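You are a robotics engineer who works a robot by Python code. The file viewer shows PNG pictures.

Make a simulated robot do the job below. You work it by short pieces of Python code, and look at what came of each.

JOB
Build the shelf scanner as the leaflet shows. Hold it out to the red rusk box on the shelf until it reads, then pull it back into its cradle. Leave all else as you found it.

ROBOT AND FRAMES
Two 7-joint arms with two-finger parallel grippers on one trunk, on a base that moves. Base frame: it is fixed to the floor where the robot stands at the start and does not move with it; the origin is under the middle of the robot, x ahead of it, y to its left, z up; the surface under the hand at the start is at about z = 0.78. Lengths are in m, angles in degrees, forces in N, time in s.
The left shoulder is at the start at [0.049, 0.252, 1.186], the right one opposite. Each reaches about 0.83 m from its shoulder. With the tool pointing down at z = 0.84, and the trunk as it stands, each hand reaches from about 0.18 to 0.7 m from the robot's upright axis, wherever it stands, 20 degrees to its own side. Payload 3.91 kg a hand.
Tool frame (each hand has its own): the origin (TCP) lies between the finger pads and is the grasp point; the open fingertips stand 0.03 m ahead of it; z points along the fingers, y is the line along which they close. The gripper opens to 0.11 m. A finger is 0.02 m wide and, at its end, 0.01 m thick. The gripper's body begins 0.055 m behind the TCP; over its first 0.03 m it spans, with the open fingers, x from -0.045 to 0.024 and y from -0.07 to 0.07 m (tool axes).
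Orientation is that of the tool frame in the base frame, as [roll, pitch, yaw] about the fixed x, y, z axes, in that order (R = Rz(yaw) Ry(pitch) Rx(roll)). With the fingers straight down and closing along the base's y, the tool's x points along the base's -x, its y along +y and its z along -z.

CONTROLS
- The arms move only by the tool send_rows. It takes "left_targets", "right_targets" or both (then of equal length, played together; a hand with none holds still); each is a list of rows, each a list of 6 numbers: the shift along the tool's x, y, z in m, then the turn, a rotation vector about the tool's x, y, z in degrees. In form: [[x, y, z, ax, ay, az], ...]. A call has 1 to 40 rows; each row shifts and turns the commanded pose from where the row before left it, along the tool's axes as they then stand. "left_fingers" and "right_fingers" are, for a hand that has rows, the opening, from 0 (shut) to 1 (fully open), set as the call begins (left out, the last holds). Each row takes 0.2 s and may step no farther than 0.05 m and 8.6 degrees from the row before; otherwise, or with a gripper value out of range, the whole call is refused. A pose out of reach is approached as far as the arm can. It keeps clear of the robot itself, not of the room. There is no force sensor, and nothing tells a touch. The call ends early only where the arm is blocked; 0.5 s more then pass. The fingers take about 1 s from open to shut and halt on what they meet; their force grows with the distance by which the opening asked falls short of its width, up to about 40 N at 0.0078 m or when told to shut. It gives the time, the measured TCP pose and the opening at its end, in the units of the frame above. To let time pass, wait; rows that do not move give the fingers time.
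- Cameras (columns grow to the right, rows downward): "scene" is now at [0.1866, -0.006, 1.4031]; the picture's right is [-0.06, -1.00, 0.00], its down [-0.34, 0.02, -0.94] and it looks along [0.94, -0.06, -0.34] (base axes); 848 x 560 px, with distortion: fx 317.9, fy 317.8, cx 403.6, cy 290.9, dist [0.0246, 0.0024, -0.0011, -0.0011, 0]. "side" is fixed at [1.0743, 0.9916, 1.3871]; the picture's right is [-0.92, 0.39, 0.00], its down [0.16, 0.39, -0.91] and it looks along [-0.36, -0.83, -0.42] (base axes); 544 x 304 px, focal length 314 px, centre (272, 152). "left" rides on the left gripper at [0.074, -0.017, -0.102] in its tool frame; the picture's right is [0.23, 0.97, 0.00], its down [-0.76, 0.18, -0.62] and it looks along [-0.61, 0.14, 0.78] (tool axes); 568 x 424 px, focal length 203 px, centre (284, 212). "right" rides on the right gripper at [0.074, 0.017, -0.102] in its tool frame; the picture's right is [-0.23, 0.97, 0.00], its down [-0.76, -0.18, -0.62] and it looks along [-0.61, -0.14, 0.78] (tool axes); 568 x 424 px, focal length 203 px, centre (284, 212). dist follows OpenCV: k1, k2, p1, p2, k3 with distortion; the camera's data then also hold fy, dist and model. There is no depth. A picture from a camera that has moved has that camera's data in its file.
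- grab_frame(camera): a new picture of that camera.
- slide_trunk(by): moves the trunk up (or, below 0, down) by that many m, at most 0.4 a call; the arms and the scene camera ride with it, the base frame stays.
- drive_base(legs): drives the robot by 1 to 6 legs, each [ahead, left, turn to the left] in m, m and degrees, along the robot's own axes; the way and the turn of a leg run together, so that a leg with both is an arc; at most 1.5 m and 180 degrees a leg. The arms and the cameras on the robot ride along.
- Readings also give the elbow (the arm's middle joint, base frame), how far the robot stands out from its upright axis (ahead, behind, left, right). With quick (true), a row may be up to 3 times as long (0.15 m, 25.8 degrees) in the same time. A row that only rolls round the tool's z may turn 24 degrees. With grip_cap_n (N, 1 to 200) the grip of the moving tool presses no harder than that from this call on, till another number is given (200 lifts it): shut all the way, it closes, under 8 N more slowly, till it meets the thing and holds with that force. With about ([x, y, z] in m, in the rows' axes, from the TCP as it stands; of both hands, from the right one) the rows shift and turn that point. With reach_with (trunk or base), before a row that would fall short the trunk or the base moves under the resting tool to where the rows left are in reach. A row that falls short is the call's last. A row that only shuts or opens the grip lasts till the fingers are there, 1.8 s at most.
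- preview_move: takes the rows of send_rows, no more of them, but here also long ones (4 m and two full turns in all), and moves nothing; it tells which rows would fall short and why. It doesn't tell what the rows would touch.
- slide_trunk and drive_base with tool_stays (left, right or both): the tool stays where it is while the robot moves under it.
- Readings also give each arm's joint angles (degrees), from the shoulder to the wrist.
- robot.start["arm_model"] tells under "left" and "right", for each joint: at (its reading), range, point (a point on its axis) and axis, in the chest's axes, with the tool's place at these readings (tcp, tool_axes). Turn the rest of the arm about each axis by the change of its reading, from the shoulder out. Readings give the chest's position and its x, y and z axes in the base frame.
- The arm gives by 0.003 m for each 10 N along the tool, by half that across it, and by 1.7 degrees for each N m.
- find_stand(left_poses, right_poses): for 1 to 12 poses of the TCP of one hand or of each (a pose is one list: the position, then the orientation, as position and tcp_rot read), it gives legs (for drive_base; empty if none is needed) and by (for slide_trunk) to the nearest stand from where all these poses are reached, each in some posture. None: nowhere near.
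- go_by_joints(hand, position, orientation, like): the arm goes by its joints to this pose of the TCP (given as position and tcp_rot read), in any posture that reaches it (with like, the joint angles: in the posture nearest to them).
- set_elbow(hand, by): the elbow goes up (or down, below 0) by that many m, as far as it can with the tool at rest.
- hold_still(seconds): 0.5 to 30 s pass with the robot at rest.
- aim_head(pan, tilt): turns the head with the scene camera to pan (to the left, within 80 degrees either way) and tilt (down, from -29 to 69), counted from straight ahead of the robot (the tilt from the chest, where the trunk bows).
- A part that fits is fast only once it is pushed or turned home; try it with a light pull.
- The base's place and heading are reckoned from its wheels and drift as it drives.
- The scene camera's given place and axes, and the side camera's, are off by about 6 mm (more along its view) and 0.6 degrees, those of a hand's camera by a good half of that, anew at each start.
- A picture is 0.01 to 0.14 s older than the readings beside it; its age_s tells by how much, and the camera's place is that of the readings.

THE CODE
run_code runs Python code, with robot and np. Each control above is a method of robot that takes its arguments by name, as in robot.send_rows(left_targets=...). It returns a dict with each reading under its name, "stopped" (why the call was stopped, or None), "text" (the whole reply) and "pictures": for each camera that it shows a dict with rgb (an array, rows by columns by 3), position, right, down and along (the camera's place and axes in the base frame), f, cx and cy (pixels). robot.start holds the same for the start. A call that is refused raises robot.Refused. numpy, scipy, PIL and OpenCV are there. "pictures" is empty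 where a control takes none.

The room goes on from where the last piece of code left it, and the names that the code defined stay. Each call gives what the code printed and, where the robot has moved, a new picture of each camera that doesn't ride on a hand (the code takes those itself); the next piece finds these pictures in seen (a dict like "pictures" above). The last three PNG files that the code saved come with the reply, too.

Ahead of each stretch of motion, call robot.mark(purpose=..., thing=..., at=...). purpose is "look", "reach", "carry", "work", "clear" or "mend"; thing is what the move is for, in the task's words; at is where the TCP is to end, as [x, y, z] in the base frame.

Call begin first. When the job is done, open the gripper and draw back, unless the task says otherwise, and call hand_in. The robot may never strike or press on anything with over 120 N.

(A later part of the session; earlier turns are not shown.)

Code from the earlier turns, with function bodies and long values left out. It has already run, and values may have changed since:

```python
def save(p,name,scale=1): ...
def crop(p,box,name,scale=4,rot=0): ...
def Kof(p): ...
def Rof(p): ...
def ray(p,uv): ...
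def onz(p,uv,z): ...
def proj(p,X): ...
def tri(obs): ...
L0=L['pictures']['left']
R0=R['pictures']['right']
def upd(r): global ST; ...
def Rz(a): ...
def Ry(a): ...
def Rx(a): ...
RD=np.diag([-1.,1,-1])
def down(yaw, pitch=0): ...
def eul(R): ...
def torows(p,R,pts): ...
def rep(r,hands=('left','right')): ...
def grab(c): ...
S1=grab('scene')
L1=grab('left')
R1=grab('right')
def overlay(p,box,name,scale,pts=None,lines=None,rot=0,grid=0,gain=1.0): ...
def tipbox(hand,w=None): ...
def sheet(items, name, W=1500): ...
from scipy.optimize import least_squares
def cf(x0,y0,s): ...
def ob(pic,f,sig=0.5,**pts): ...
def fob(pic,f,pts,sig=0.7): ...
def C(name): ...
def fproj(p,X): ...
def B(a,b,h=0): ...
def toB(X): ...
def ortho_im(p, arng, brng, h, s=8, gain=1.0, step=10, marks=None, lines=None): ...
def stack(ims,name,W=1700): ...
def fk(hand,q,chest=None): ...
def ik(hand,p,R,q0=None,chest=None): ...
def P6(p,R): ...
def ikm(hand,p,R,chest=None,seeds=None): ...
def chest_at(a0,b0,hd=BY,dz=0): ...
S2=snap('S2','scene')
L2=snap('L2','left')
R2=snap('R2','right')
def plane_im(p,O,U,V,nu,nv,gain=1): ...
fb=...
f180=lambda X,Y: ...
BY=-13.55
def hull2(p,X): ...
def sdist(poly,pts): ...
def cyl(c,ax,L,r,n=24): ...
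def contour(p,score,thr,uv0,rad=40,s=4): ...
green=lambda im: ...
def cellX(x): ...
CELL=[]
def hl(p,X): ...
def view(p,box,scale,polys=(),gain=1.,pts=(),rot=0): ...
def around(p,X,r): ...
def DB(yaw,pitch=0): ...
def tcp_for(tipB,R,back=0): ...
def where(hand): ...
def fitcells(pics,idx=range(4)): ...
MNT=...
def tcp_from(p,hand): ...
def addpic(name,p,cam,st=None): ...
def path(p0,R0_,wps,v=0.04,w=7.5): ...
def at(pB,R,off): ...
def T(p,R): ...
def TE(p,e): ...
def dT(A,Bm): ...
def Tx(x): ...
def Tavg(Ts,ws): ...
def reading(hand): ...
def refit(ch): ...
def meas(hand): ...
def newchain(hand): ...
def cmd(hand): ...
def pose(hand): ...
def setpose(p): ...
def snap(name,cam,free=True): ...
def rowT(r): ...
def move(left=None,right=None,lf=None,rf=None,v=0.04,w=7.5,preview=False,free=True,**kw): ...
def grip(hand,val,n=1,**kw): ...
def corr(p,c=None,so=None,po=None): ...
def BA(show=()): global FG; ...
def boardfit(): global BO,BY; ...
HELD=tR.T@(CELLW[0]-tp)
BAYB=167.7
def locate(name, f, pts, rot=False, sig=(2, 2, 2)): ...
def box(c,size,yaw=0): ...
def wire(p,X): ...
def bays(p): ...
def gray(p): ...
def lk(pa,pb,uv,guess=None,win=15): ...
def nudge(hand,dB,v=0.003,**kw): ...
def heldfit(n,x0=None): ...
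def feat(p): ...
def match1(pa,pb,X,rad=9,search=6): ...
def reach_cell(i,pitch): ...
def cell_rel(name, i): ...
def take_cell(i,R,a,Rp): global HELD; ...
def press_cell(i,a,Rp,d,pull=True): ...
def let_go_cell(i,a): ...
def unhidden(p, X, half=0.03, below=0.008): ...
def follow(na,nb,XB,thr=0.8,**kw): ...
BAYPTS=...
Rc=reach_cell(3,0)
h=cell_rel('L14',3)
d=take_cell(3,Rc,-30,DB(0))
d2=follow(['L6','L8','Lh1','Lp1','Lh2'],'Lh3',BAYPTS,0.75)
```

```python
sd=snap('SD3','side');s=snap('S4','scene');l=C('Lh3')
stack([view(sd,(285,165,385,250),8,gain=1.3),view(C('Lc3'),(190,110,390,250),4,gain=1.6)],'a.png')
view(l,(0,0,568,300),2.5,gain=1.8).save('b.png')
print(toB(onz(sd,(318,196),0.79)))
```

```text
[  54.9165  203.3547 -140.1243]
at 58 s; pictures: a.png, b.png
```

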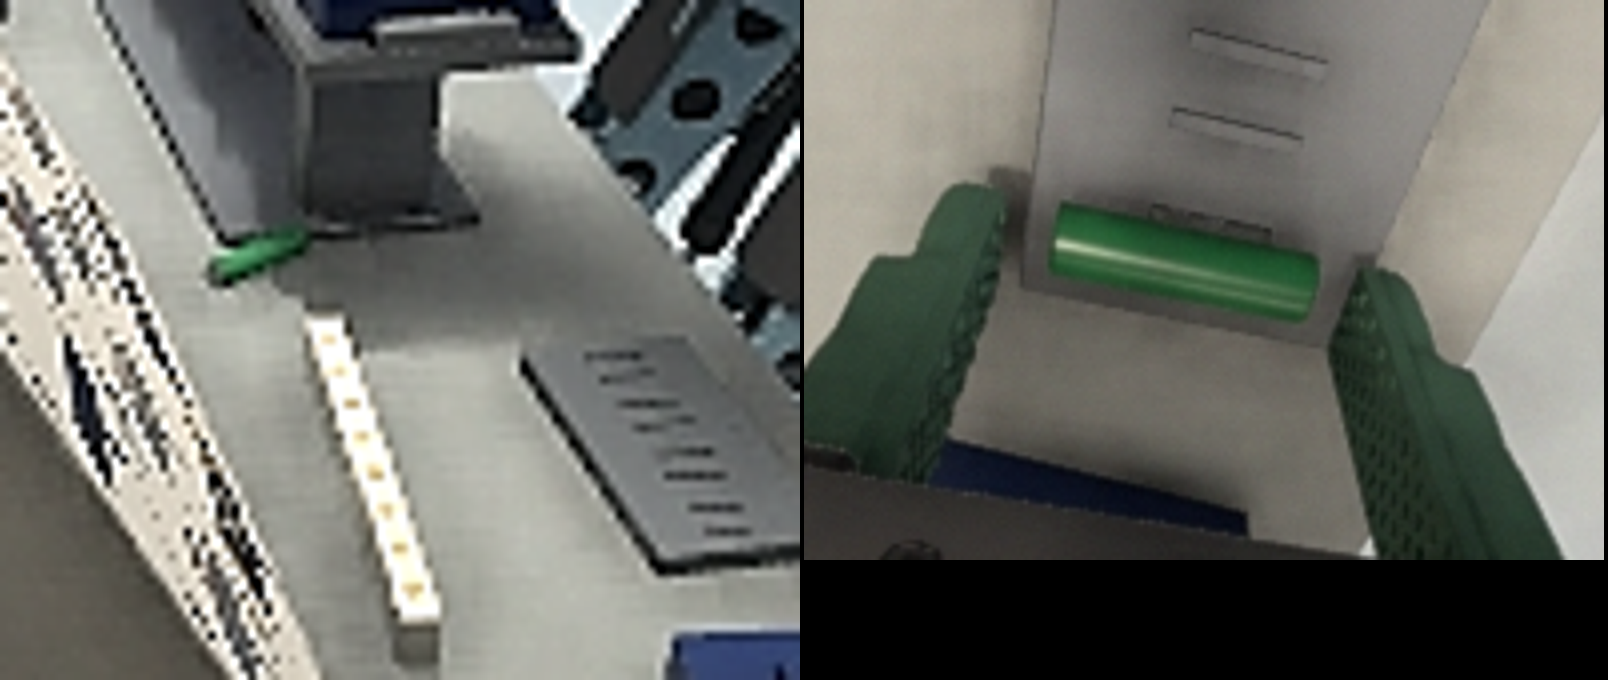

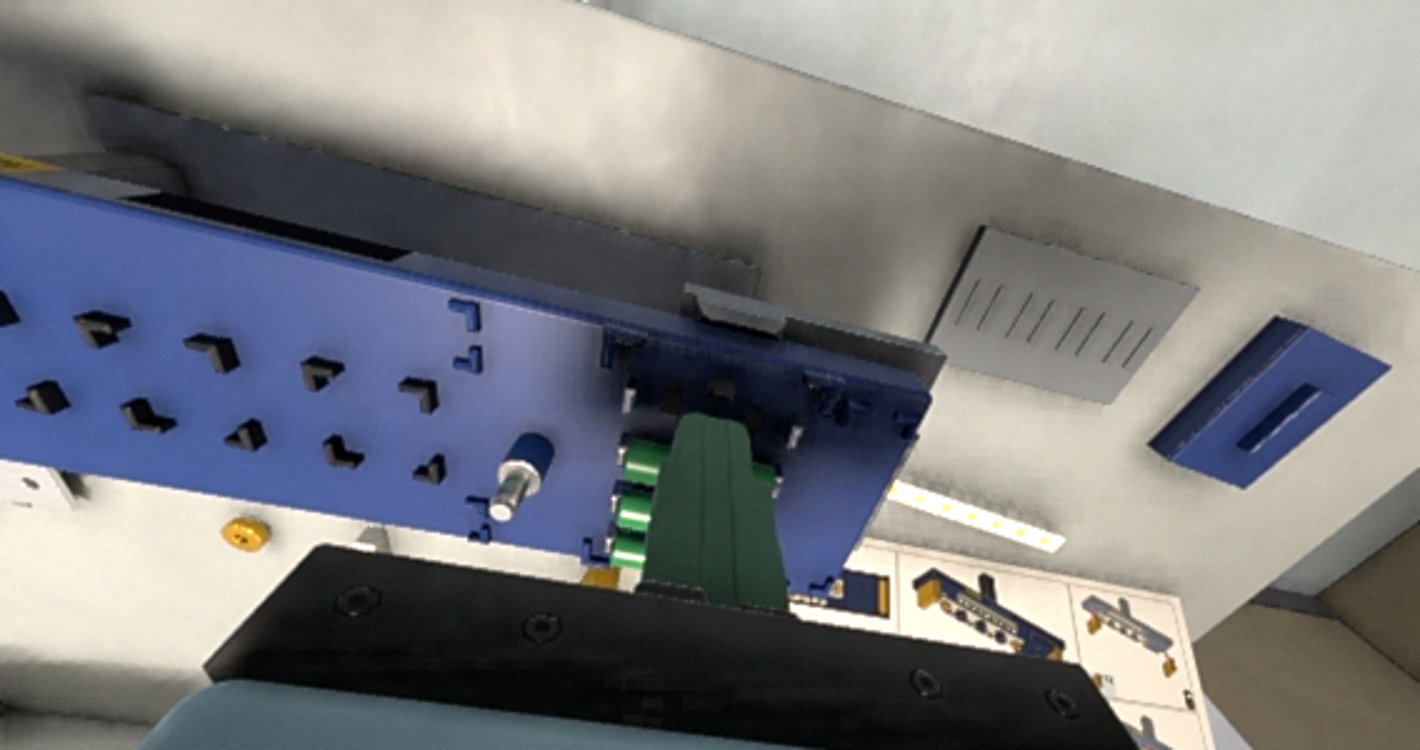

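```python
ZT=0.7835
c=contour(sd,green,0.16,(318,197),20)[::2]
s_=least_squares(lambda x:sdist(hull2(sd,cellX(np.r_[x[:2],toB([0,0,ZT+0.007])[2],x[2],49,13.5])),c),[55,203,10],loss='soft_l1',f_scale=0.4);print('cell',s_.x,toB([0,0,ZT])[2])
f=cf(285,165,8)
print('base plate',np.round(toB(onz(sd,[f(225,240),f(478,217)],ZT+0.004))))
print('cradle top',np.round(toB(onz(sd,[f(300,68),f(580,36)],0.910))))
print('bar2',np.round(toB(onz(sd,[f(325,316),f(417,618)],ZT+0.016))))
l2=C('L2')
print('cradle L2',np.round(toB(onz(l2,[cf(80,50,8)(1320,55),cf(80,50,8)(1403,855),cf(80,50,8)(612,68)],0.910))))
print('leaflet edge',np.round(toB(onz(l2,[(235.5,158.5),(439,156)],ZT))))
X,e=tri([(l2,f180(1422,200)),(sd,f(325,316))]);print('bar2 end',toB(X),e)
X,e=tri([(l2,f180(762,127)),(sd,f(417,618))]);print('bar2 end',toB(X),e)
def tbox(M,lo,hi):
    s=np.array([[i,j,k] for i in(lo[0],hi[0]) for j in(lo[1],hi[1]) for k in(lo[2],hi[2])])/1000
    return s@M[:3,:3].T+M[:3,3]
def cambox(hand,M):
    return tbox(M@T(*MNT[hand]),(-22,-22,-25),(22,22,3))
def gw(p,hand,M):
    out=wire(p,tbox(M,(-45,-70,-85),(24,70,-55)))+wire(p,cambox(hand,M))+wire(p,tbox(M,(-42,-42,-150),(42,42,-85)))
    return out
M=cmd('left');Mr=cmd('right')
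stack([view(s,(0,80,300,340),3.5,gw(s,'left',M),1.5),view(sd,(290,50,400,165),7,gw(sd,'left',M),1.5),view(C('S2'),(0,20,200,250),4,gw(C('S2'),'left',T(*l2['tcp'])),1.5),view(C('S0'),(560,0,848,460),2,gw(C('S0'),'right',T(*C('R0')['tcp'])),1.5)],'a.png',1900)
```

```text
cell [ 54.7744 206.8898  26.6345] -146.6243379051516
base plate [[  69.  191. -143.]
 [ -47.  191. -143.]]
cradle top [[ 65. 259. -20.]
 [-54. 253. -20.]]
bar2 [[  50.  270. -131.]
 [  76.  449. -131.]]
cradle L2 [[-57. 251. -20.]
 [ 56. 250. -20.]
 [-57. 155. -20.]]
leaflet edge [[ 115.  189. -147.]
 [ 116.  614. -147.]]
bar2 end [  53.5824  278.7313 -124.4559] [array([ 0.1, -0.2]), array([-0.1, -0. ])]
bar2 end [  77.3005  455.1701 -125.932 ] [array([-0.4,  0.5]), array([0.4, 0.1])]
at 58 s; pictures: a.png
```

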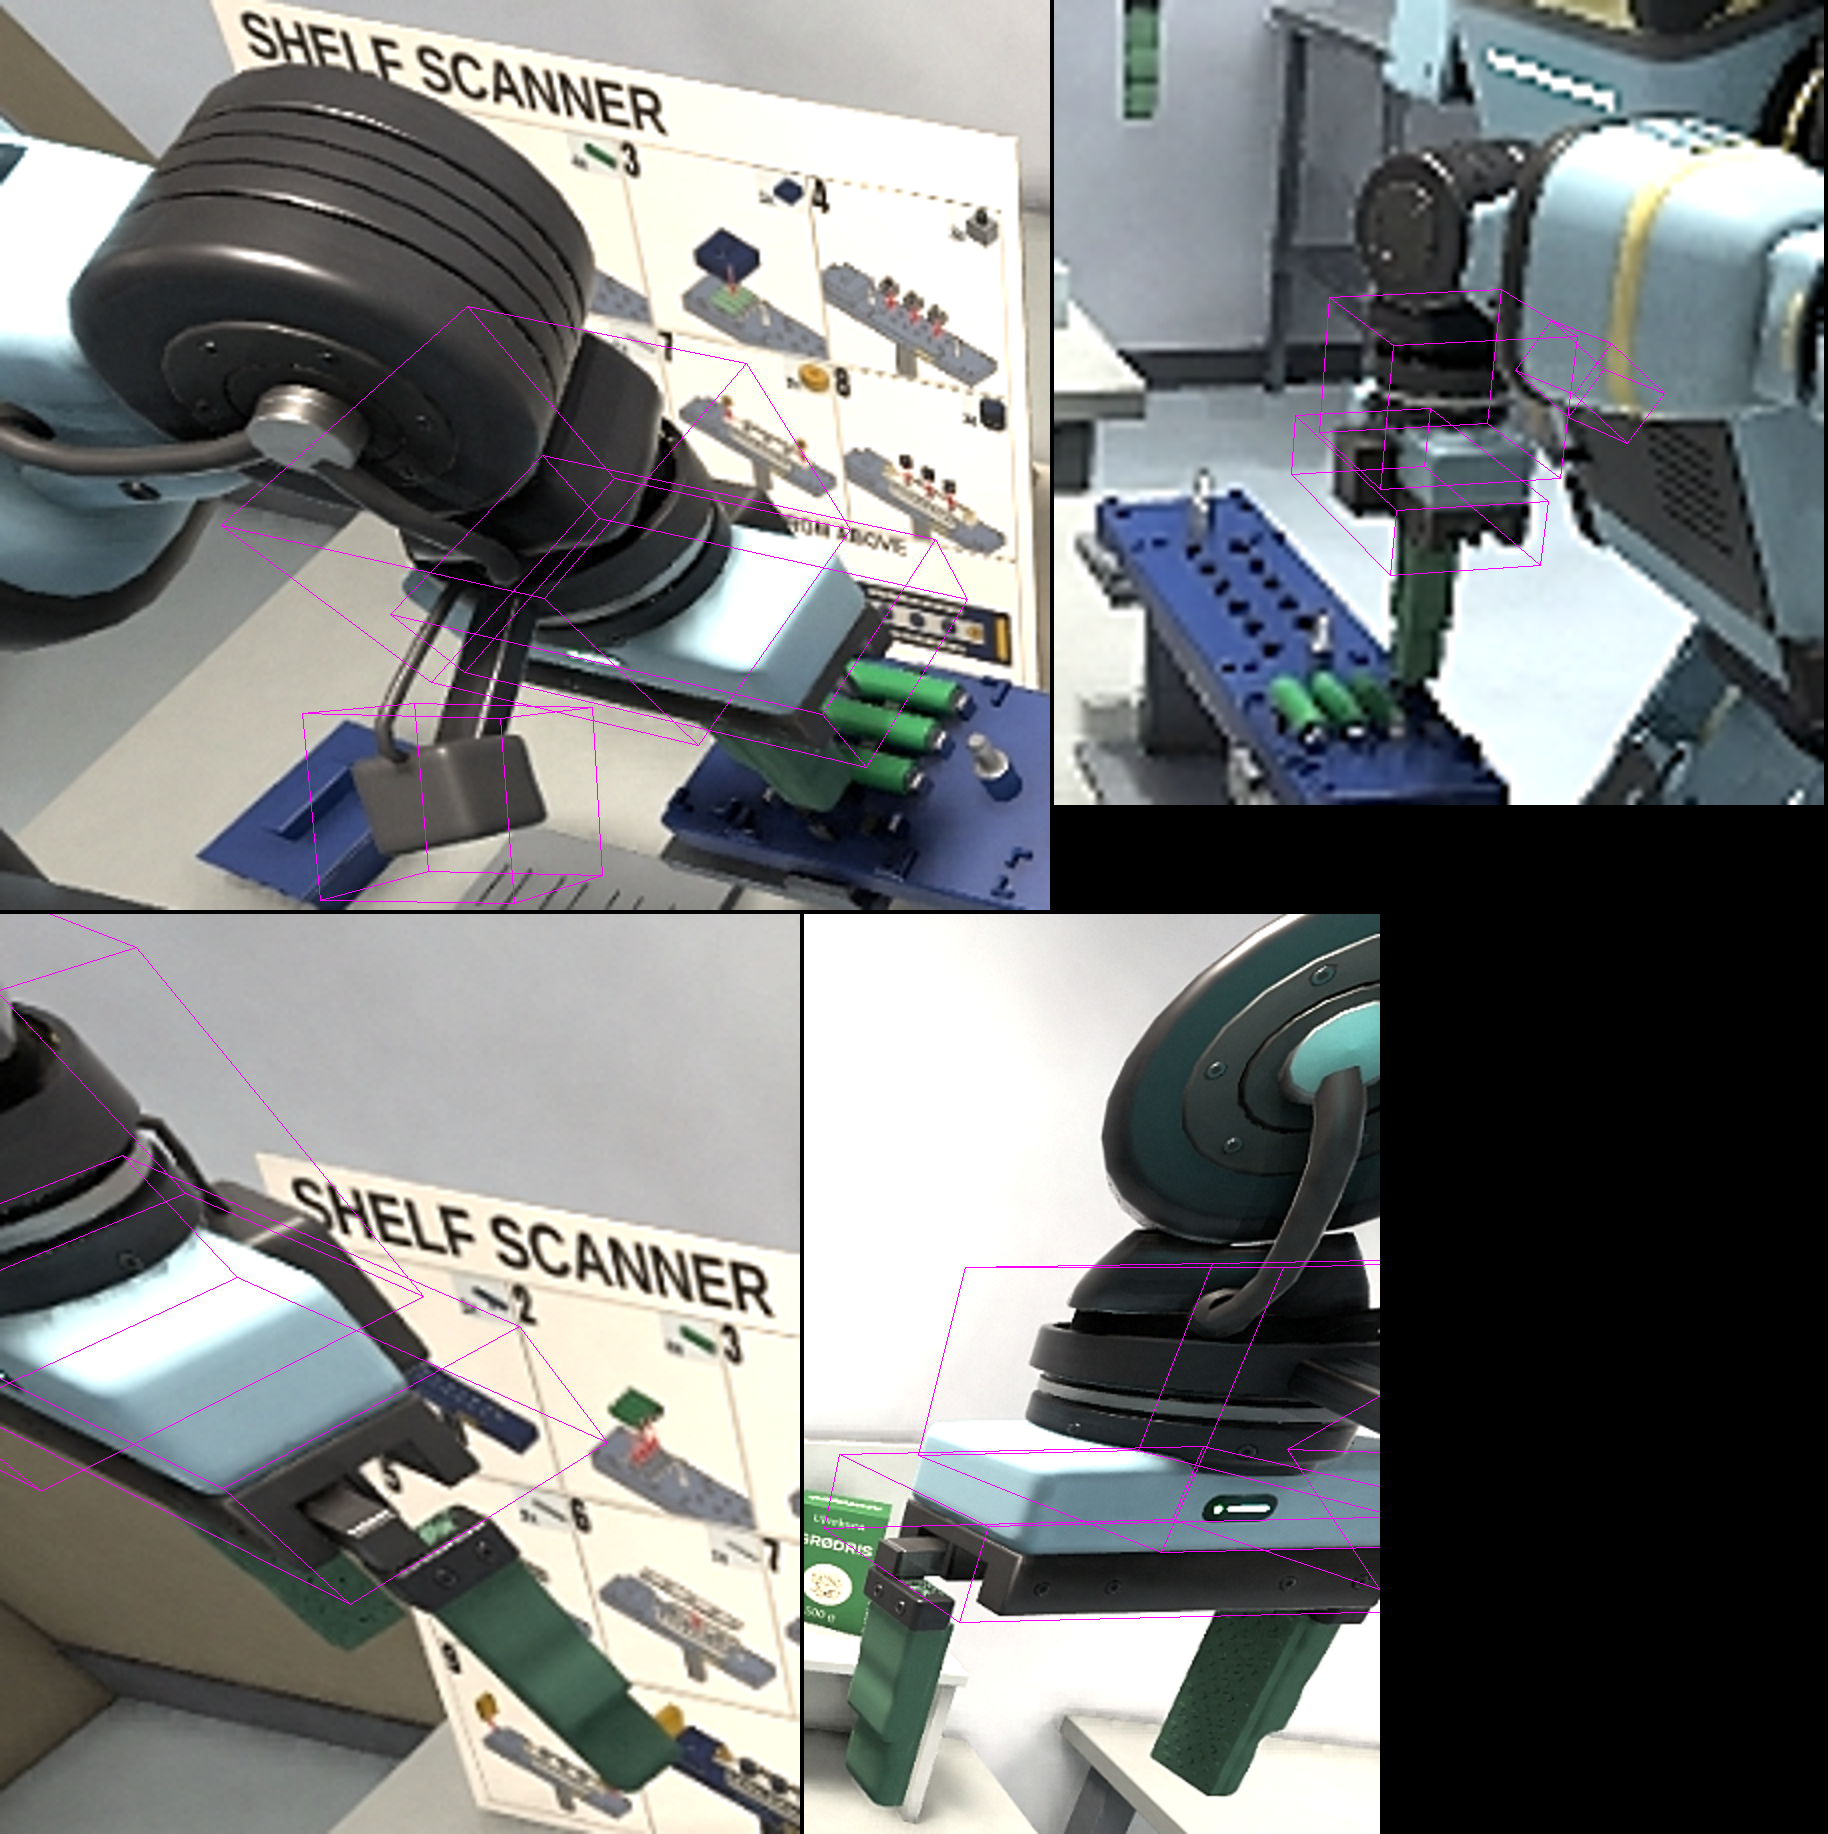

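```python
def boxpts(lo,hi,st=7):
    ax=[np.linspace(l,h,max(2,int(np.ceil((h-l)/st))+1)) for l,h in zip(lo,hi)]
    g=np.stack(np.meshgrid(*ax,indexing='ij'),-1).reshape(-1,3)
    return g[((g==np.array(lo))|(g==np.array(hi))).any(1)]
def gpts(hand,w):
    t,Rm=MNT[hand];P=[];lab=[]
    def add(n,x): P.append(x);lab.extend([n]*len(x))
    for s in(1,-1):
        add('tip',boxpts((-10,w/2,0),(10,w/2+10,30),5)*[1,s,1]);add('finger',boxpts((-11,w/2,-55),(11,w/2+15,0))*[1,s,1])
    add('body',boxpts((-24,-57,-93),(24,57,-55)));add('motor',boxpts((-45,-30,-95),(-24,30,-55)))
    th=np.linspace(0,2*np.pi,24,endpoint=False)
    add('wrist',np.array([[35*np.cos(a),35*np.sin(a),z] for a in th for z in np.arange(-150,-90,10)]))
    add('drum',np.array([[55*np.cos(a)*np.cos(e),55*np.sin(a)*np.cos(e),-190+55*np.sin(e)] for a in th for e in np.linspace(-1.4,1.4,9)]))
    add('cam',boxpts((-15,-15,-25),(15,15,2))@Rm.T+t*1000)
    c0=t*1000-Rm[:,2]*12;add('bracket',np.concatenate([np.linspace([30,-7 if hand=='left' else 7,-122],c0,6)+o for o in boxpts((-6,-9,-6),(6,9,6),20)]))
    return np.concatenate(P),np.array(lab)
def sbox(P,c,half,R=np.eye(3)):
    q=np.abs((P-np.array(c))@R)-half
    return np.linalg.norm(np.maximum(q,0),axis=1)+np.minimum(q.max(1),0)
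def lohi(lo,hi): return ((np.array(lo)+hi)/2,(np.array(hi)-lo)/2,np.eye(3))
HT=-145
ENV={'cradleL':lohi((-58,150,-28),(58,253,-12)),'cradleR':lohi((-58,-192,-28),(58,-95,-12)),'board':lohi((-48,-176,-20),(48,237,5)),'cells':lohi((-38,139,0),(38,197,18)),
 'pillarL':lohi((-28,145,HT),(28,190,-20)),'pillarR':lohi((-28,-130,HT),(28,-85,-20)),'base':lohi((-60,-132,HT),(65,191,-141)),'postL':lohi((-7,103,0),(7,117,37)),'postR':lohi((-7,-117,0),(7,-103,37)),
 'leaflet':(np.array([187,400,-15]),np.array([2,213,149]),Ry(28.9)),'bar2':(np.array([65.5,367,-135]),np.array([6,90,10]),Rz(-7.7)),
 'lens2':lohi((126,108,HT),(154,136,-123)),'shelf':lohi((389,-495,50),(565,-8,67)),'shelfL':lohi((400,-35,HT),(565,-15,50)),'shelfR':lohi((400,-485,HT),(565,-465,50)),'wall':lohi((565,-2000,-900),(700,2000,2000))}
def clear(hand,pB,RB,w,skip=(),G=None):
    P,lab=G or gpts(hand,w);X=P@RB.T+pB
    ds={k:sbox(X,*v) for k,v in ENV.items() if k not in skip}
    ds['table']=np.where((lab=='tip')|(X[:,0]<-135),99,X[:,2]-HT)
    k=min(ds,key=lambda k:ds[k].min());return ds[k].min(),k,lab[ds[k].argmin()]
cc=np.array([54.8,206.9,HT+7]);cy=26.6
out=[]
for kind,w,yaws in(('ends',60,(cy+90,cy-90)),('dia',26,(cy,cy+180))):
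    G=gpts('left',w)
    for yw in yaws:
        for pit in range(-80,81,5):
            for off in((0,) if kind=='ends' else(0,10,18)):
                RB=down(yw,pit);tip=cc+off*np.array([np.cos(np.radians(cy)),np.sin(np.radians(cy)),0])
                tip[2]=max(cc[2]-3,HT+1+10*abs(np.sin(np.radians(pit))))
                m=min((clear('left',tip-RB[:,2]*(30+bk),RB,w,('base',),G) for bk in(0,30)),key=lambda t:t[0])
                out.append((round(m[0],1),kind,round(yw),pit,off,m[1],m[2]))
for kind in('ends','dia'):
    for o in sorted([o for o in out if o[1]==kind],reverse=True)[:7]: print(o)
```

```text
(np.float64(-4.1), 'ends', 117, -70, 0, 'pillarL', np.str_('tip'))
(np.float64(-4.8), 'ends', 117, -65, 0, 'pillarL', np.str_('tip'))
(np.float64(-5.5), 'ends', 117, -60, 0, 'pillarL', np.str_('tip'))
(np.float64(-5.8), 'ends', 117, -45, 0, 'pillarL', np.str_('tip'))
(np.float64(-6.0), 'ends', 117, 55, 0, 'pillarL', np.str_('tip'))
(np.float64(-6.0), 'ends', -63, -55, 0, 'pillarL', np.str_('tip'))
(np.float64(-6.1), 'ends', 117, -50, 0, 'pillarL', np.str_('tip'))
(np.float64(3.0), 'dia', 27, -30, 0, 'leaflet', np.str_('motor'))
(np.float64(0.5), 'dia', 27, -25, 10, 'board', np.str_('cam'))
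(np.float64(-1.8), 'dia', 27, -25, 18, 'leaflet', np.str_('motor'))
(np.float64(-1.9), 'dia', 207, 40, 0, 'leaflet', np.str_('drum'))
(np.float64(-1.9), 'dia', 27, -30, 10, 'leaflet', np.str_('motor'))
(np.float64(-1.9), 'dia', 27, -35, 0, 'leaflet', np.str_('motor'))
(np.float64(-1.9), 'dia', 27, -60, 10, 'leaflet', np.str_('body'))
at 58 s; pictures: none, as the robot has not moved
```

```python
print('pillar',np.round(toB(onz(sd,[f(305,216),f(436,207)],ZT+0.005))))
print('pillar S1',np.round(toB(onz(C('S1'),[cf(255,270,9)(650,865),cf(255,270,9)(535,800)],ZT+0.005))))
ENV['pillarL']=lohi((-25,145,HT),(25,183,-20))
ax=np.array([np.cos(np.radians(cy)),np.sin(np.radians(cy)),0])
G=gpts('left',28);tipm=G[1]=='tip'
res_=[]
for yw in list(range(0,75,10))+list(range(180,255,10)):
    for pit in range(-70,71,5):
        for roll in(-15,-8,0,8,15):
            RB=Rz(yw)@Rx(roll)@Ry(-pit)@RD
            for off in(5,15):
                tip=cc+off*ax;p=tip-RB[:,2]*30
                p[2]+=HT+0.5-(G[0][tipm]@RB.T+p)[:,2].min()
                m=min((clear('left',p-RB[:,2]*bk,RB,28,('base',),G) for bk in(0,30)),key=lambda t:t[0])
                if m[0]>3: res_.append((round(float(m[0]),1),yw,pit,roll,off,m[1],str(m[2])))
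for o in sorted(res_,reverse=True)[:25]: print(o)
```

```text
pillar [[  29.  179. -142.]
 [ -31.  182. -142.]]
pillar S1 [[ -28.  160. -142.]
 [ -22.  191. -142.]]
(12.2, 70, -45, -15, 15, 'board', 'cam')
(10.4, 60, -45, -15, 5, 'board', 'cam')
(9.1, 70, -40, -8, 15, 'leaflet', 'body')
(9.0, 70, -35, -8, 15, 'board', 'cam')
(8.9, 70, -45, -15, 5, 'board', 'cam')
(8.6, 70, -45, -8, 5, 'board', 'cam')
(8.6, 60, -40, -8, 5, 'board', 'cam')
(8.3, 60, -40, -15, 15, 'board', 'cam')
(8.1, 50, -40, -15, 5, 'board', 'cam')
(7.9, 70, -40, -8, 5, 'board', 'cam')
(7.8, 70, -40, -15, 15, 'board', 'cam')
(7.8, 60, -35, -8, 5, 'board', 'cam')
(7.8, 60, -40, -15, 5, 'board', 'cam')
(7.8, 60, -50, -15, 5, 'leaflet', 'motor')
(7.8, 50, -35, -8, 5, 'board', 'cam')
(7.5, 70, -35, -15, 15, 'board', 'cam')
(7.5, 60, -35, -8, 15, 'leaflet', 'body')
(7.5, 60, -35, -15, 15, 'board', 'cam')
(7.5, 50, -35, -15, 15, 'board', 'cam')
(7.5, 50, -35, -15, 5, 'board', 'cam')
(7.5, 40, -35, -15, 5, 'board', 'cam')
(7.4, 70, -40, -15, 5, 'board', 'cam')
(7.3, 250, 50, 15, 15, 'leaflet', 'cam')
(7.2, 70, -50, -8, 5, 'bar2', 'motor')
(7.1, 60, -35, -15, 5, 'cradleL', 'body')
at 58 s; pictures: none, as the robot has not moved
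```

```python
G=gpts('left',60);tipm=G[1]=='tip';G2=(G[0][~tipm],G[1][~tipm]);G1=(G[0][tipm],G[1][tipm])
for yw in(105,112,117,125):
    for pit in(-50,-55,-60,-65):
        RB=down(yw,pit);tip=cc+[0,0,max(0,1.5+10*abs(np.sin(np.radians(pit)))-7)];p=tip-RB[:,2]*30
        m=min((clear('left',p-RB[:,2]*bk,RB,60,('base',),G2) for bk in(0,15,30,60)),key=lambda t:t[0]);m1=clear('left',p,RB,60,(),G1)
        q,e=ik('left',B(*p),DB(yw,pit),[93,100,-101,112,-100,59,-73])
        print(yw,pit,round(m[0],1),m[1],m[2],'| tip',round(m1[0],1),m1[1],np.round(q),round(e,1))
```

```text
105 -50 7.6 board cam | tip 7.3 pillarL [ 31.  74. -39.  98. -54.  47. -89.] 0.0
105 -55 1.6 bar2 motor | tip 7.9 base [ 28.  72. -36.  95. -47.  50. -97.] 0.0
105 -60 -4.6 bar2 motor | tip 8.2 base [  26.   70.  -34.   92.  -42.   53. -103.] 0.0
105 -65 -5.1 bar2 motor | tip 7.9 base [  24.   67.  -32.   88.  -38.   56. -108.] 0.0
112 -50 6.6 board cam | tip 3.0 pillarL [ 26.  76. -37. 102. -53.  39. -86.] 0.0
112 -55 4.7 bar2 motor | tip 3.6 pillarL [ 22.  74. -33.  99. -45.  40. -95.] 0.0
112 -60 3.0 bar2 motor | tip 3.7 base [  18.   72.  -29.   96.  -39.   44. -102.] 0.0
112 -65 1.8 bar2 motor | tip 3.5 base [  16.   69.  -26.   93.  -35.   48. -107.] 0.0
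117 -50 5.9 board cam | tip 0.0 pillarL [ 23.  78. -37. 105. -53.  32. -83.] 0.0
117 -55 12.8 bar2 motor | tip 0.6 pillarL [ 17.  76. -31. 102. -43.  34. -93.] 0.0
117 -60 10.7 bar2 finger | tip 1.3 pillarL [  12.   72.  -25.  100.  -38.   38. -100.] 0.0
117 -65 4.7 bar2 body | tip 1.5 base [   9.   68.  -21.   96.  -35.   42. -106.] 0.0
125 -50 -0.8 cradleL body | tip -1.5 base [ 20.  81. -38. 110. -53.  21. -77.] 0.0
125 -55 8.2 cradleL body | tip -1.5 base [ 10.  78. -27. 107. -42.  23. -90.] 0.0
125 -60 8.0 bar2 finger | tip -1.5 base [  2.  71. -16. 105. -40.  29. -96.] 0.0
125 -65 4.1 bar2 finger | tip -1.5 base [  -1.   66.  -11.  102.  -38.   34. -101.] 0.0
at 58 s; pictures: none, as the robot has not moved
```

```python
def checkpath(hand,wps,w,skip=(),v=0.01):
    p,R=pose(hand);G=gpts(hand,w);out=[]
    for q,Q in path(p,R,wps):
        out.append(clear(hand,toB(q),Rz(-BY)@Q,w,skip,G))
    i=int(np.argmin([o[0] for o in out]));print('least room %.1f'%out[i][0],out[i][1],out[i][2],'row',i,'of',len(out),[int(o[0]) for o in out])
Rf=DB(115,-56);tipf=cc+[0,0,2.8]
wl=[(tcp_for((-28,175,55),DB(3)),DB(3),0.03),(tcp_for((-20,300,45),DB(65,-25)),DB(65,-25)),(tcp_for((0,320,-45),Rf),Rf),(tcp_for(tipf,Rf,100),Rf,0.03),(tcp_for(tipf,Rf,50),Rf,0.02)]
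checkpath('left',wl,62);move(left=wl,preview=True)
robot.mark(purpose='mend',thing='cell 4 (fallen on the table)',at=tcp_for(tipf,Rf).tolist())
r=move(left=wl,lf=0.56)
p=snap('Lf1','left');sd=snap('SD4','side')
cf_=np.r_[cc,cy,49.2,13.7]
stack([view(p,(130,20,430,260),4,[hl(p,cellX(cf_))]+wire(p,box((0,164,HT),(50,38,120)))+wire(p,box((2,30,HT),(125,322,4))),2.2),view(sd,(290,130,400,260),4.5,gain=1.4)],'a.png',1800)
```

```text
least room 16.3 bar2 tip row 23 of 24 [16, 25, 34, 33, 32, 31, 35, 40, 42, 48, 54, 54, 51, 49, 48, 45, 43, 43, 41, 36, 36, 27, 18, 16]
24 rows: every row is in reach
t=63.3 left tip [  37.2  244.5 -107.1] [ -0.  56. 115.] meas-cmd [-0.7  0.2  1.6 -0.2 -0.1 -0.2] w=61.9 q [92, 88, -113, 102, -14, 37, -117]
at 63 s; pictures: scene, side, a.png
```

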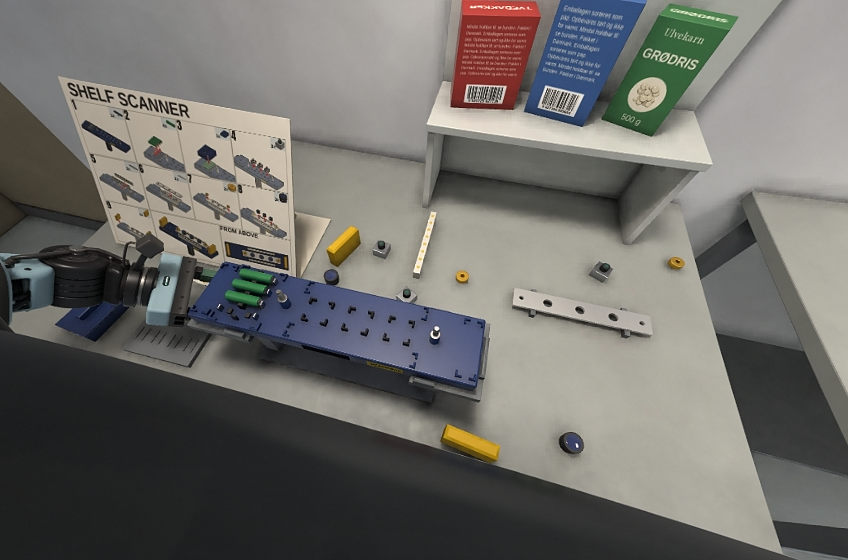

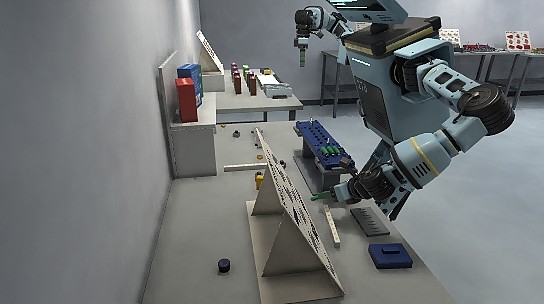

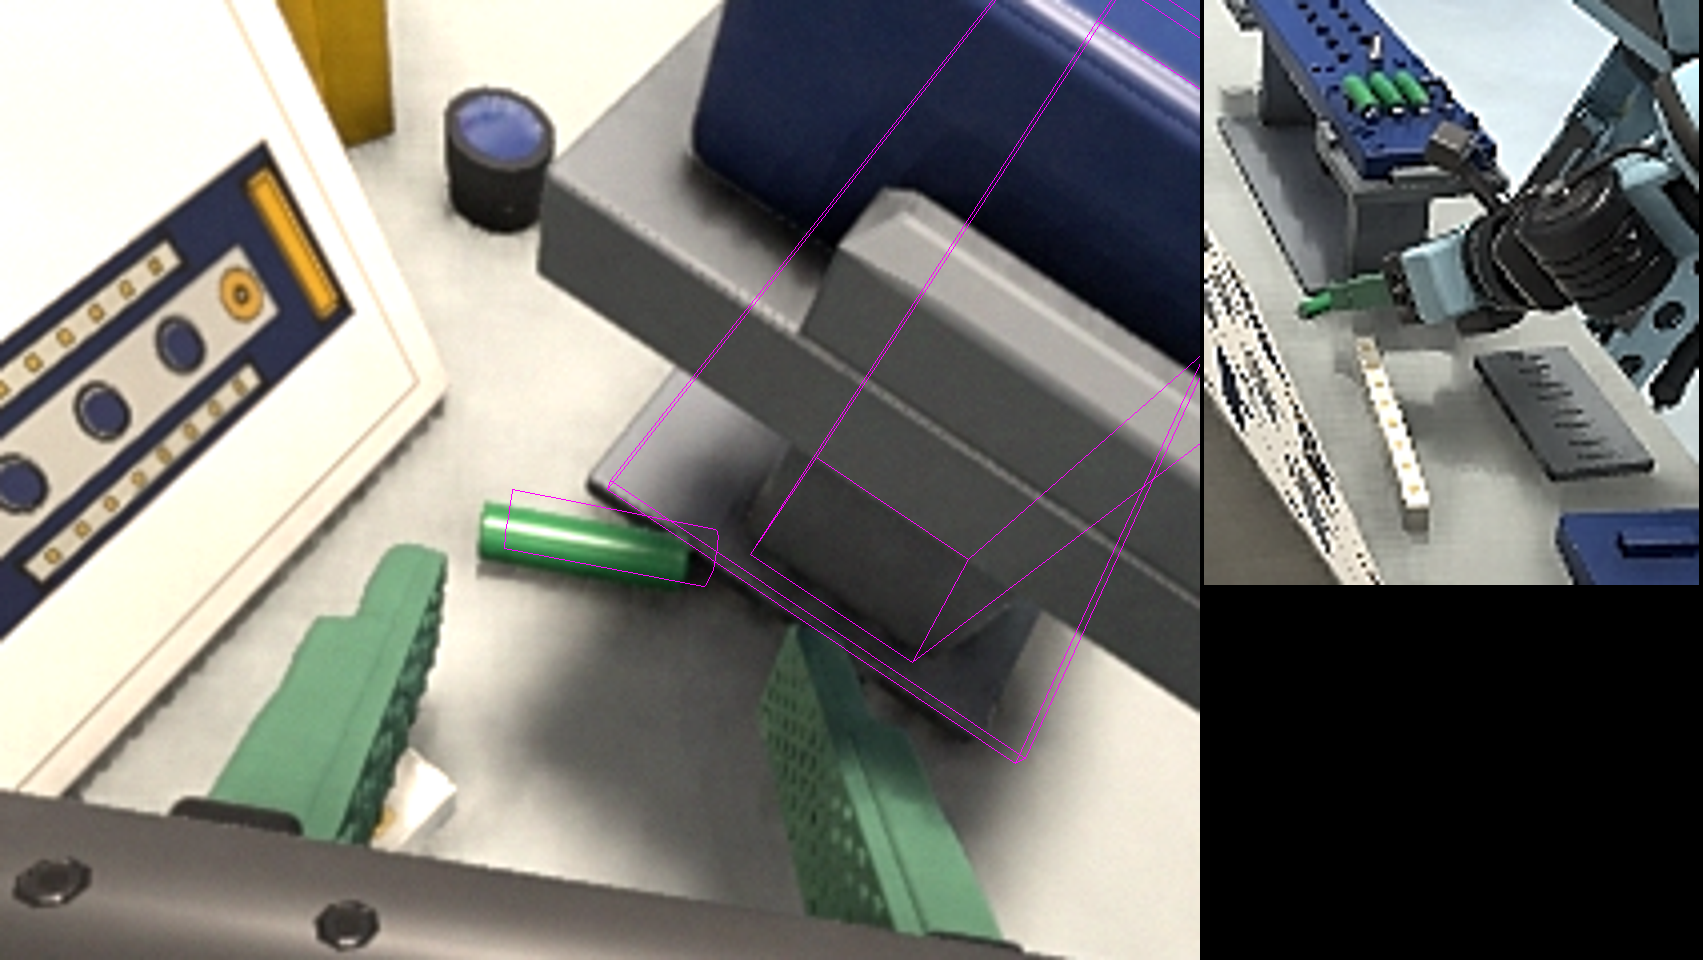

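```python
p=C('Lf1');f=cf(130,20,4)
c1=contour(p,green,0.16,f(590,545),40)[::2]
sd3=C('SD3');c2=contour(sd3,green,0.16,(318,197),20)[::2]
x0=np.array([60,209,HT+7,25]);c1=c1[np.abs(sdist(hull2(p,cellX(np.r_[x0,49.2,13.7])),c1))<4]
s_=least_squares(lambda x:np.r_[sdist(hull2(p,cellX(np.r_[x,49.2,13.7])),c1),0.3*sdist(hull2(sd3,cellX(np.r_[x,49.2,13.5])),c2),(x[2]-HT-7)*0.5],x0,loss='soft_l1',f_scale=0.4);print('cell',s_.x,len(c1))
cfit=s_.x
X,e=tri([(p,f(545,170)),(C('L2'),cf(80,50,8)(1403,855))]);print('cradle corner',toB(X),e)
print('its underside',toB(tri([(p,f(540,272)),(sd3,cf(285,165,8)(302,92))])[0]))
X,e=tri([(p,f(588,478)),(sd3,cf(285,165,8)(222,236))]);print('plate corner',toB(X),e)
X,e=tri([(p,f(499,122)),(C('S2'),fb[0](1030,423))]);print('lens2',toB(X),e)
zz=lambda h:B(0,0,h)[2]
print('plate edge',toB(onz(p,[f(588,478),f(775,600),f(970,730)],zz(-141))));print('pillar foot',toB(onz(p,[f(748,522),f(920,655)],zz(-141))))
print('lip',toB(onz(p,[f(843,245),f(890,190)],zz(-12))),toB(onz(p,f(803,332),zz(-20))))
print('bar2 corner',toB(onz(p,[f(412,752),f(447,778)],zz(-125))))
view(p,(220,110,380,210),7,[hl(p,cellX(np.r_[cfit,50,14]))],2.5).save('a.png')
```

```text
cell [  59.4966  210.3282 -142.2401   27.3802] 166
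cradle corner [ 59.0566 249.531  -26.1934] [array([0.5, 0.4]), array([0. , 0.1])]
its underside [ 59.0867 248.6315 -37.5049]
plate corner [  69.8744  193.5696 -139.7893] [array([-0.2, -1.5]), array([0.3, 0.3])]
lens2 [ 144.2018  124.5438 -130.6154] [array([0.2, 0.3]), array([ 0. , -0.1])]
plate edge [[  69.1358  194.0784 -141.    ]
 [  13.6237  193.2739 -141.    ]
 [ -44.6818  193.1123 -141.    ]]
pillar foot [[  30.1923  178.3035 -141.    ]
 [ -24.7644  182.8199 -141.    ]]
lip [[ 30.5367 255.7007 -12.    ]
 [ 30.2256 247.9437 -12.    ]] [ 30.2431 255.6203 -20.    ]
bar2 corner [[  57.8304  279.9434 -125.    ]
 [  49.3312  280.3565 -125.    ]]
at 63 s; pictures: a.png
```

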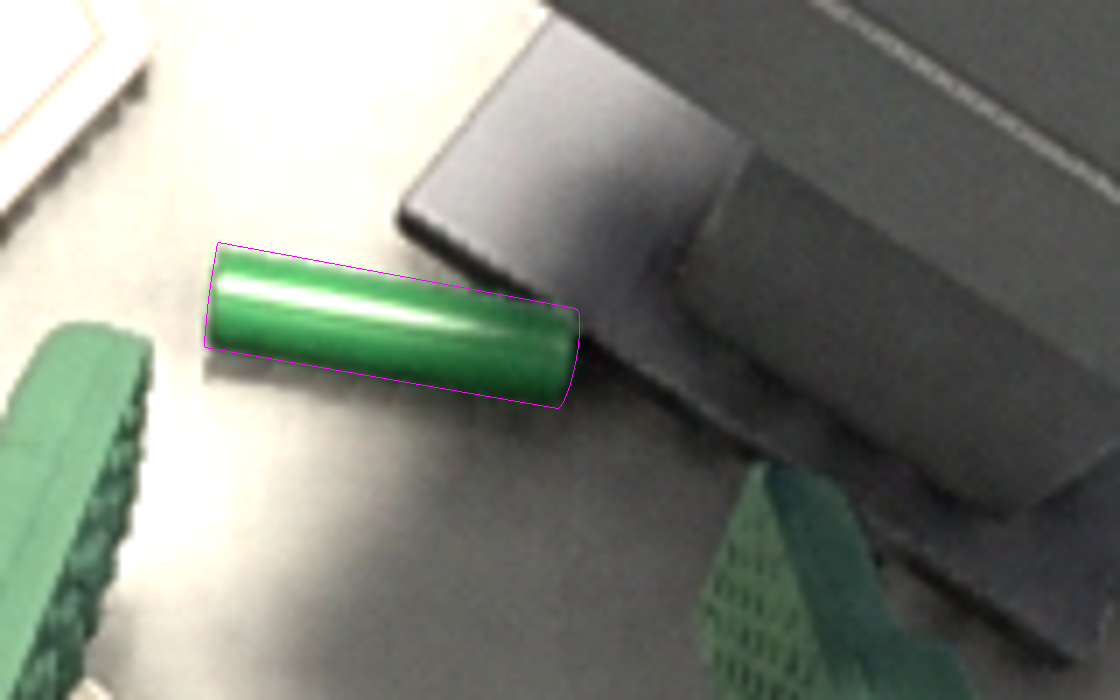

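```python
fs=sheet([(R0,(105,25,135,55),8,1.3),(R1,(165,77,195,107),8,1.3),(R2,(198,75,228,105),8,1.3),(L0,(425,180,455,210),8,1.5),(L1,(397,158,427,188),8,1.5),(L2,(222,145,252,175),8,1.3),(C('Lf1'),(225,105,255,135),8,1.3),(S2,(283,260,313,290),8,1.2),(S1,(78,330,108,360),8,1.2),(S2,(655,190,685,220),8,1.2)],'a.png',1440)
```

```text
at 63 s; pictures: a.png
```

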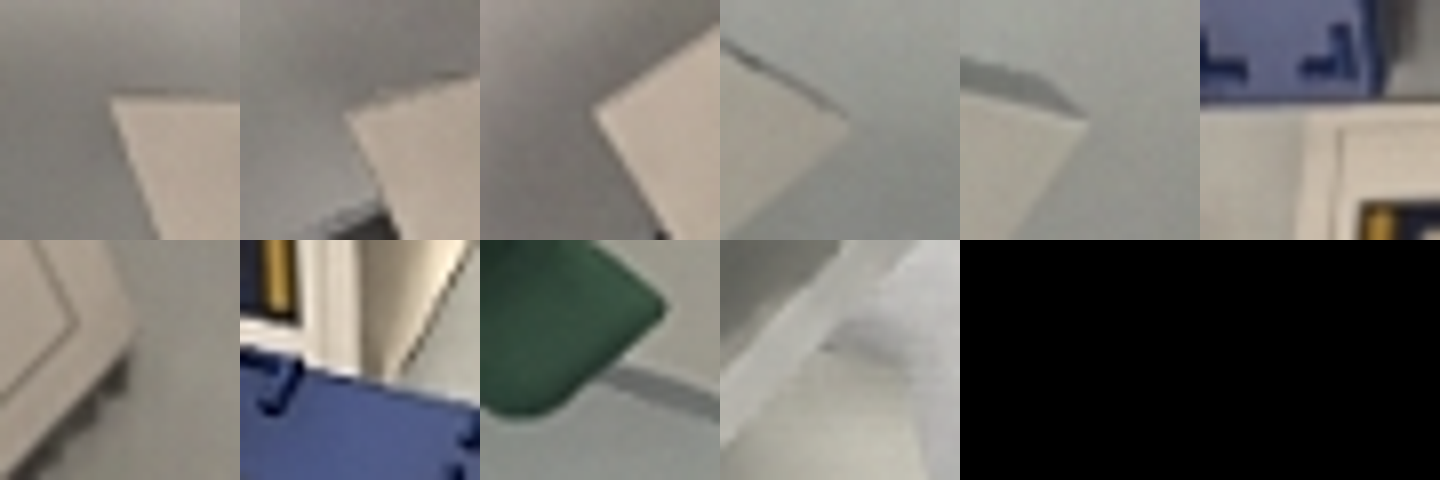

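```python
ob('R0',fs[0],0.4,tabR=(109,98));ob('R1',fs[1],0.4,tabR=(343,116));ob('R2',fs[2],0.4,tabR=(593,109))
ob('L0',fs[3],0.6,tabL=(855,127));ob('L1',fs[4],0.5,tabL=(1092,123));ob('L2',fs[5],0.4,leafC=(1339,131));ob('Lf1',fs[6],0.4,leafC=(77,322))
ob('Lf1',f,0.7,lens2=(499,124),crFL=(545,170));ob('L2',cf(80,50,8),0.7,crFL=(1403,855))
ob('L12',cf(170,60,4),0.4,trFR=(333,124),trNR=(671,210))
ob('Lc3',lambda X,Y:(190+(X-804)/4,110+Y/4),0.5,trFL=(1020,289))
ob('Lh3',cf(0,0,2.5),0.6,trNR=(986,227),trNL=(1198,288),trFL=(1112,404),lidNL=(1391,368),lidFL=(1245,490))
BA(('tab','leaf','lens2','cr','tr','post','pR0'));boardfit()
p=C('Lf1');sd3=C('SD3')
s_=least_squares(lambda x:np.r_[sdist(hull2(p,cellX(np.r_[x,49.4,13.7])),c1),0.3*sdist(hull2(sd3,cellX(np.r_[x,49.2,13.5])),c2)],cfit,loss='soft_l1',f_scale=0.4);print('cell',s_.x)
```

```text
left [ 0.8  1.2 -2.8] [-0.29 -0.2   0.09] +- [0.3 0.6 1.1] [0.11 0.09 0.08]
right [-2.1 -1.3  7.5] [-0.03 -0.37 -0.19] +- [0.4 0.7 1.1] [0.15 0.12 0.08]
finger [0.0097 0.0295 0.0011] rms 0.49 {'L12': [-0.5, -0.5, -0.0], 'Lc3': [0.2, 0.3, 0.2], 'Lh3': [0.1, -0.1, -0.0]}
postR [   0.4 -110.2   35.4] [0.8 0.7 1.3] 
postL [  0.2 109.9  35.9] [0.5 0.5 1.1] 
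lens2 [ 143.8  124.2 -131.3] [0.8 0.7 1.1] 
trNR [ -93.4  296.7 -141.2] [0.4 0.4 1.3] 
trNL [ -93.6  425.3 -141.2] [0.6 0.8 1.6] 
trFR [ -24.3  296.7 -140.3] [0.4 0.4 1.6] 
trFL [ -24.8  425.7 -140.8] [0.6 0.8 1.6] 
pR0 [-29.8 153.8   1.6] [0.4 0.4 1.2] 
tabR [-128.1 -617.9 -151.5] [1.3 2.5 5.2] 
tabL [-127.   682.7 -153.5] [4.1 6.1 7.8] 
leafC [ 117.2  197.8 -141.4] [1.3 1.9 2.9] 
crFL [ 58.8 249.9 -26. ] [0.7 1.4 1.4] 
board [0.4672 0.0181 0.929 ] -13.39 rms 0.2
cell [  59.6376  209.3464 -142.5983   27.3515]
at 63 s; pictures: none, as the robot has not moved
```

```python
HT=-149.5;cfit=s_.x
ENV.update(cradleL=lohi((-59,150,-37),(59,251,-25)),lipL=lohi((-30,238,-26),(30,254,-12)),board=lohi((-48,-176,-26),(48,237,1)),guides=lohi((-47,-174,0),(47,236,5)),pillarL=lohi((-30,145,HT),(30,181,-26)),base=lohi((-50,-132,HT),(68,192,-144)),cradleR=lohi((-59,-192,-37),(59,-95,-12)))
fw=np.array([np.cos(np.radians(297.3)),np.sin(np.radians(297.3)),0])
tipf=cfit[:3]+[0,0,2.8]+2.5*fw
G=gpts('left',58);tipm=G[1]=='tip';G2=(G[0][~tipm],G[1][~tipm]);G1=(G[0][tipm],G[1][tipm])
for yw in(115,117,119):
  for pit in(-52,-54,-56,-58):
    RB=down(yw,pit);pB=tipf-RB[:,2]*30
    print(yw,pit,[(round(float(m[0]),1),m[1],str(m[2])) for m in[clear('left',pB-RB[:,2]*bk,RB,58,(),G2) for bk in(0,20)]+[clear('left',pB,RB,58,(),G1),clear('left',pB,RB,58,('bar2','base','pillarL'),G2)]],np.round(RB.T@(cfit[:3]-pB),1))
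```

```text
115 -52 [(3.8, 'bar2', 'motor'), (10.4, 'cradleL', 'body'), (1.5, 'base', 'tip'), (10.0, 'board', 'cam')] [-3.7  0.1 29.8]
115 -54 [(3.4, 'bar2', 'motor'), (14.6, 'cradleL', 'body'), (1.3, 'base', 'tip'), (14.3, 'board', 'cam')] [-3.7  0.1 29.6]
115 -56 [(2.0, 'bar2', 'motor'), (12.7, 'bar2', 'finger'), (1.2, 'base', 'tip'), (15.6, 'lipL', 'cam')] [-3.7  0.1 29.5]
115 -58 [(1.8, 'bar2', 'motor'), (10.5, 'bar2', 'finger'), (1.0, 'base', 'tip'), (15.8, 'lipL', 'cam')] [-3.7  0.1 29.4]
117 -52 [(6.8, 'bar2', 'motor'), (8.6, 'cradleL', 'body'), (0.3, 'base', 'tip'), (8.9, 'cradleL', 'body')] [-3.7  0.  29.8]
117 -54 [(6.3, 'bar2', 'motor'), (12.7, 'cradleL', 'body'), (0.2, 'base', 'tip'), (12.8, 'cradleL', 'body')] [-3.7  0.  29.6]
117 -56 [(5.0, 'bar2', 'motor'), (12.4, 'bar2', 'finger'), (0.1, 'base', 'tip'), (14.2, 'lipL', 'cam')] [-3.7  0.  29.5]
117 -58 [(4.9, 'bar2', 'motor'), (10.2, 'bar2', 'finger'), (-0.0, 'base', 'tip'), (14.3, 'lipL', 'cam')] [-3.7  0.  29.4]
119 -52 [(8.2, 'cradleL', 'body'), (6.5, 'cradleL', 'body'), (0.3, 'base', 'tip'), (8.2, 'cradleL', 'body')] [-3.7 -0.1 29.8]
119 -54 [(8.8, 'bar2', 'motor'), (10.8, 'cradleL', 'body'), (0.2, 'base', 'tip'), (11.5, 'cradleL', 'body')] [-3.7 -0.1 29.6]
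119 -56 [(8.1, 'bar2', 'motor'), (11.7, 'bar2', 'finger'), (0.1, 'base', 'tip'), (13.0, 'lipL', 'cam')] [-3.7 -0.1 29.5]
119 -58 [(7.3, 'bar2', 'motor'), (9.9, 'bar2', 'finger'), (-0.0, 'base', 'tip'), (13.0, 'lipL', 'cam')] [-3.7 -0.1 29.4]
at 63 s; pictures: none, as the robot has not moved
```

```python
Rf=DB(118,-55)
r=move(left=[(tcp_for(tipf,Rf,10),Rf,0.01)],lf=0.53)
p=snap('Lf2','left')
def cellfit2(names,x0):
    data=[]
    for n in names:
        p=C(n);c=contour(p,green,0.16,fproj(p,B(*x0[:3]))[0],60)[::2];data.append((p,c[np.abs(sdist(hull2(p,cellX(np.r_[x0,49.4,13.7])),c))<2.0]))
    s=least_squares(lambda x:np.concatenate([sdist(hull2(p,cellX(np.r_[x,49.4,13.7])),c) for p,c in data]),x0,loss='soft_l1',f_scale=0.4)
    tp,tR=data[-1][0]['tcp'];print(names,np.round(s.x,1),'rms %.2f'%np.sqrt(np.mean(s.fun**2)),'in tool',np.round(tR.T@(B(*s.x[:3])-tp)*1000,1));return s.x
cellfit2(['Lf2'],cfit);c2=cellfit2(['Lf1','Lf2'],cfit)
sd=snap('SD5','side')
stack([view(p,(170,80,410,250),5,[hl(p,cellX(np.r_[c2,50,14]))],2.5),view(sd,(295,150,385,240),6,gain=1.4)],'a.png',1800)
```

```text
t=64.8 left tip [  56.9  214.4 -134. ] [ -0.  55. 118.] meas-cmd [-0.4  0.6  0.5  0.  -0.  -0.1] w=58.3 q [92, 81, -118, 102, -7, 27, -122]
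['Lf2'] [  60.3  207.  -145.    27.2] rms 0.34 in tool [-4.3  0.4 42.1]
['Lf1', 'Lf2'] [  60.8  206.1 -147.4   27.2] rms 0.55 in tool [-5.7  0.4 44.4]
at 65 s; pictures: scene, side, a.png
```

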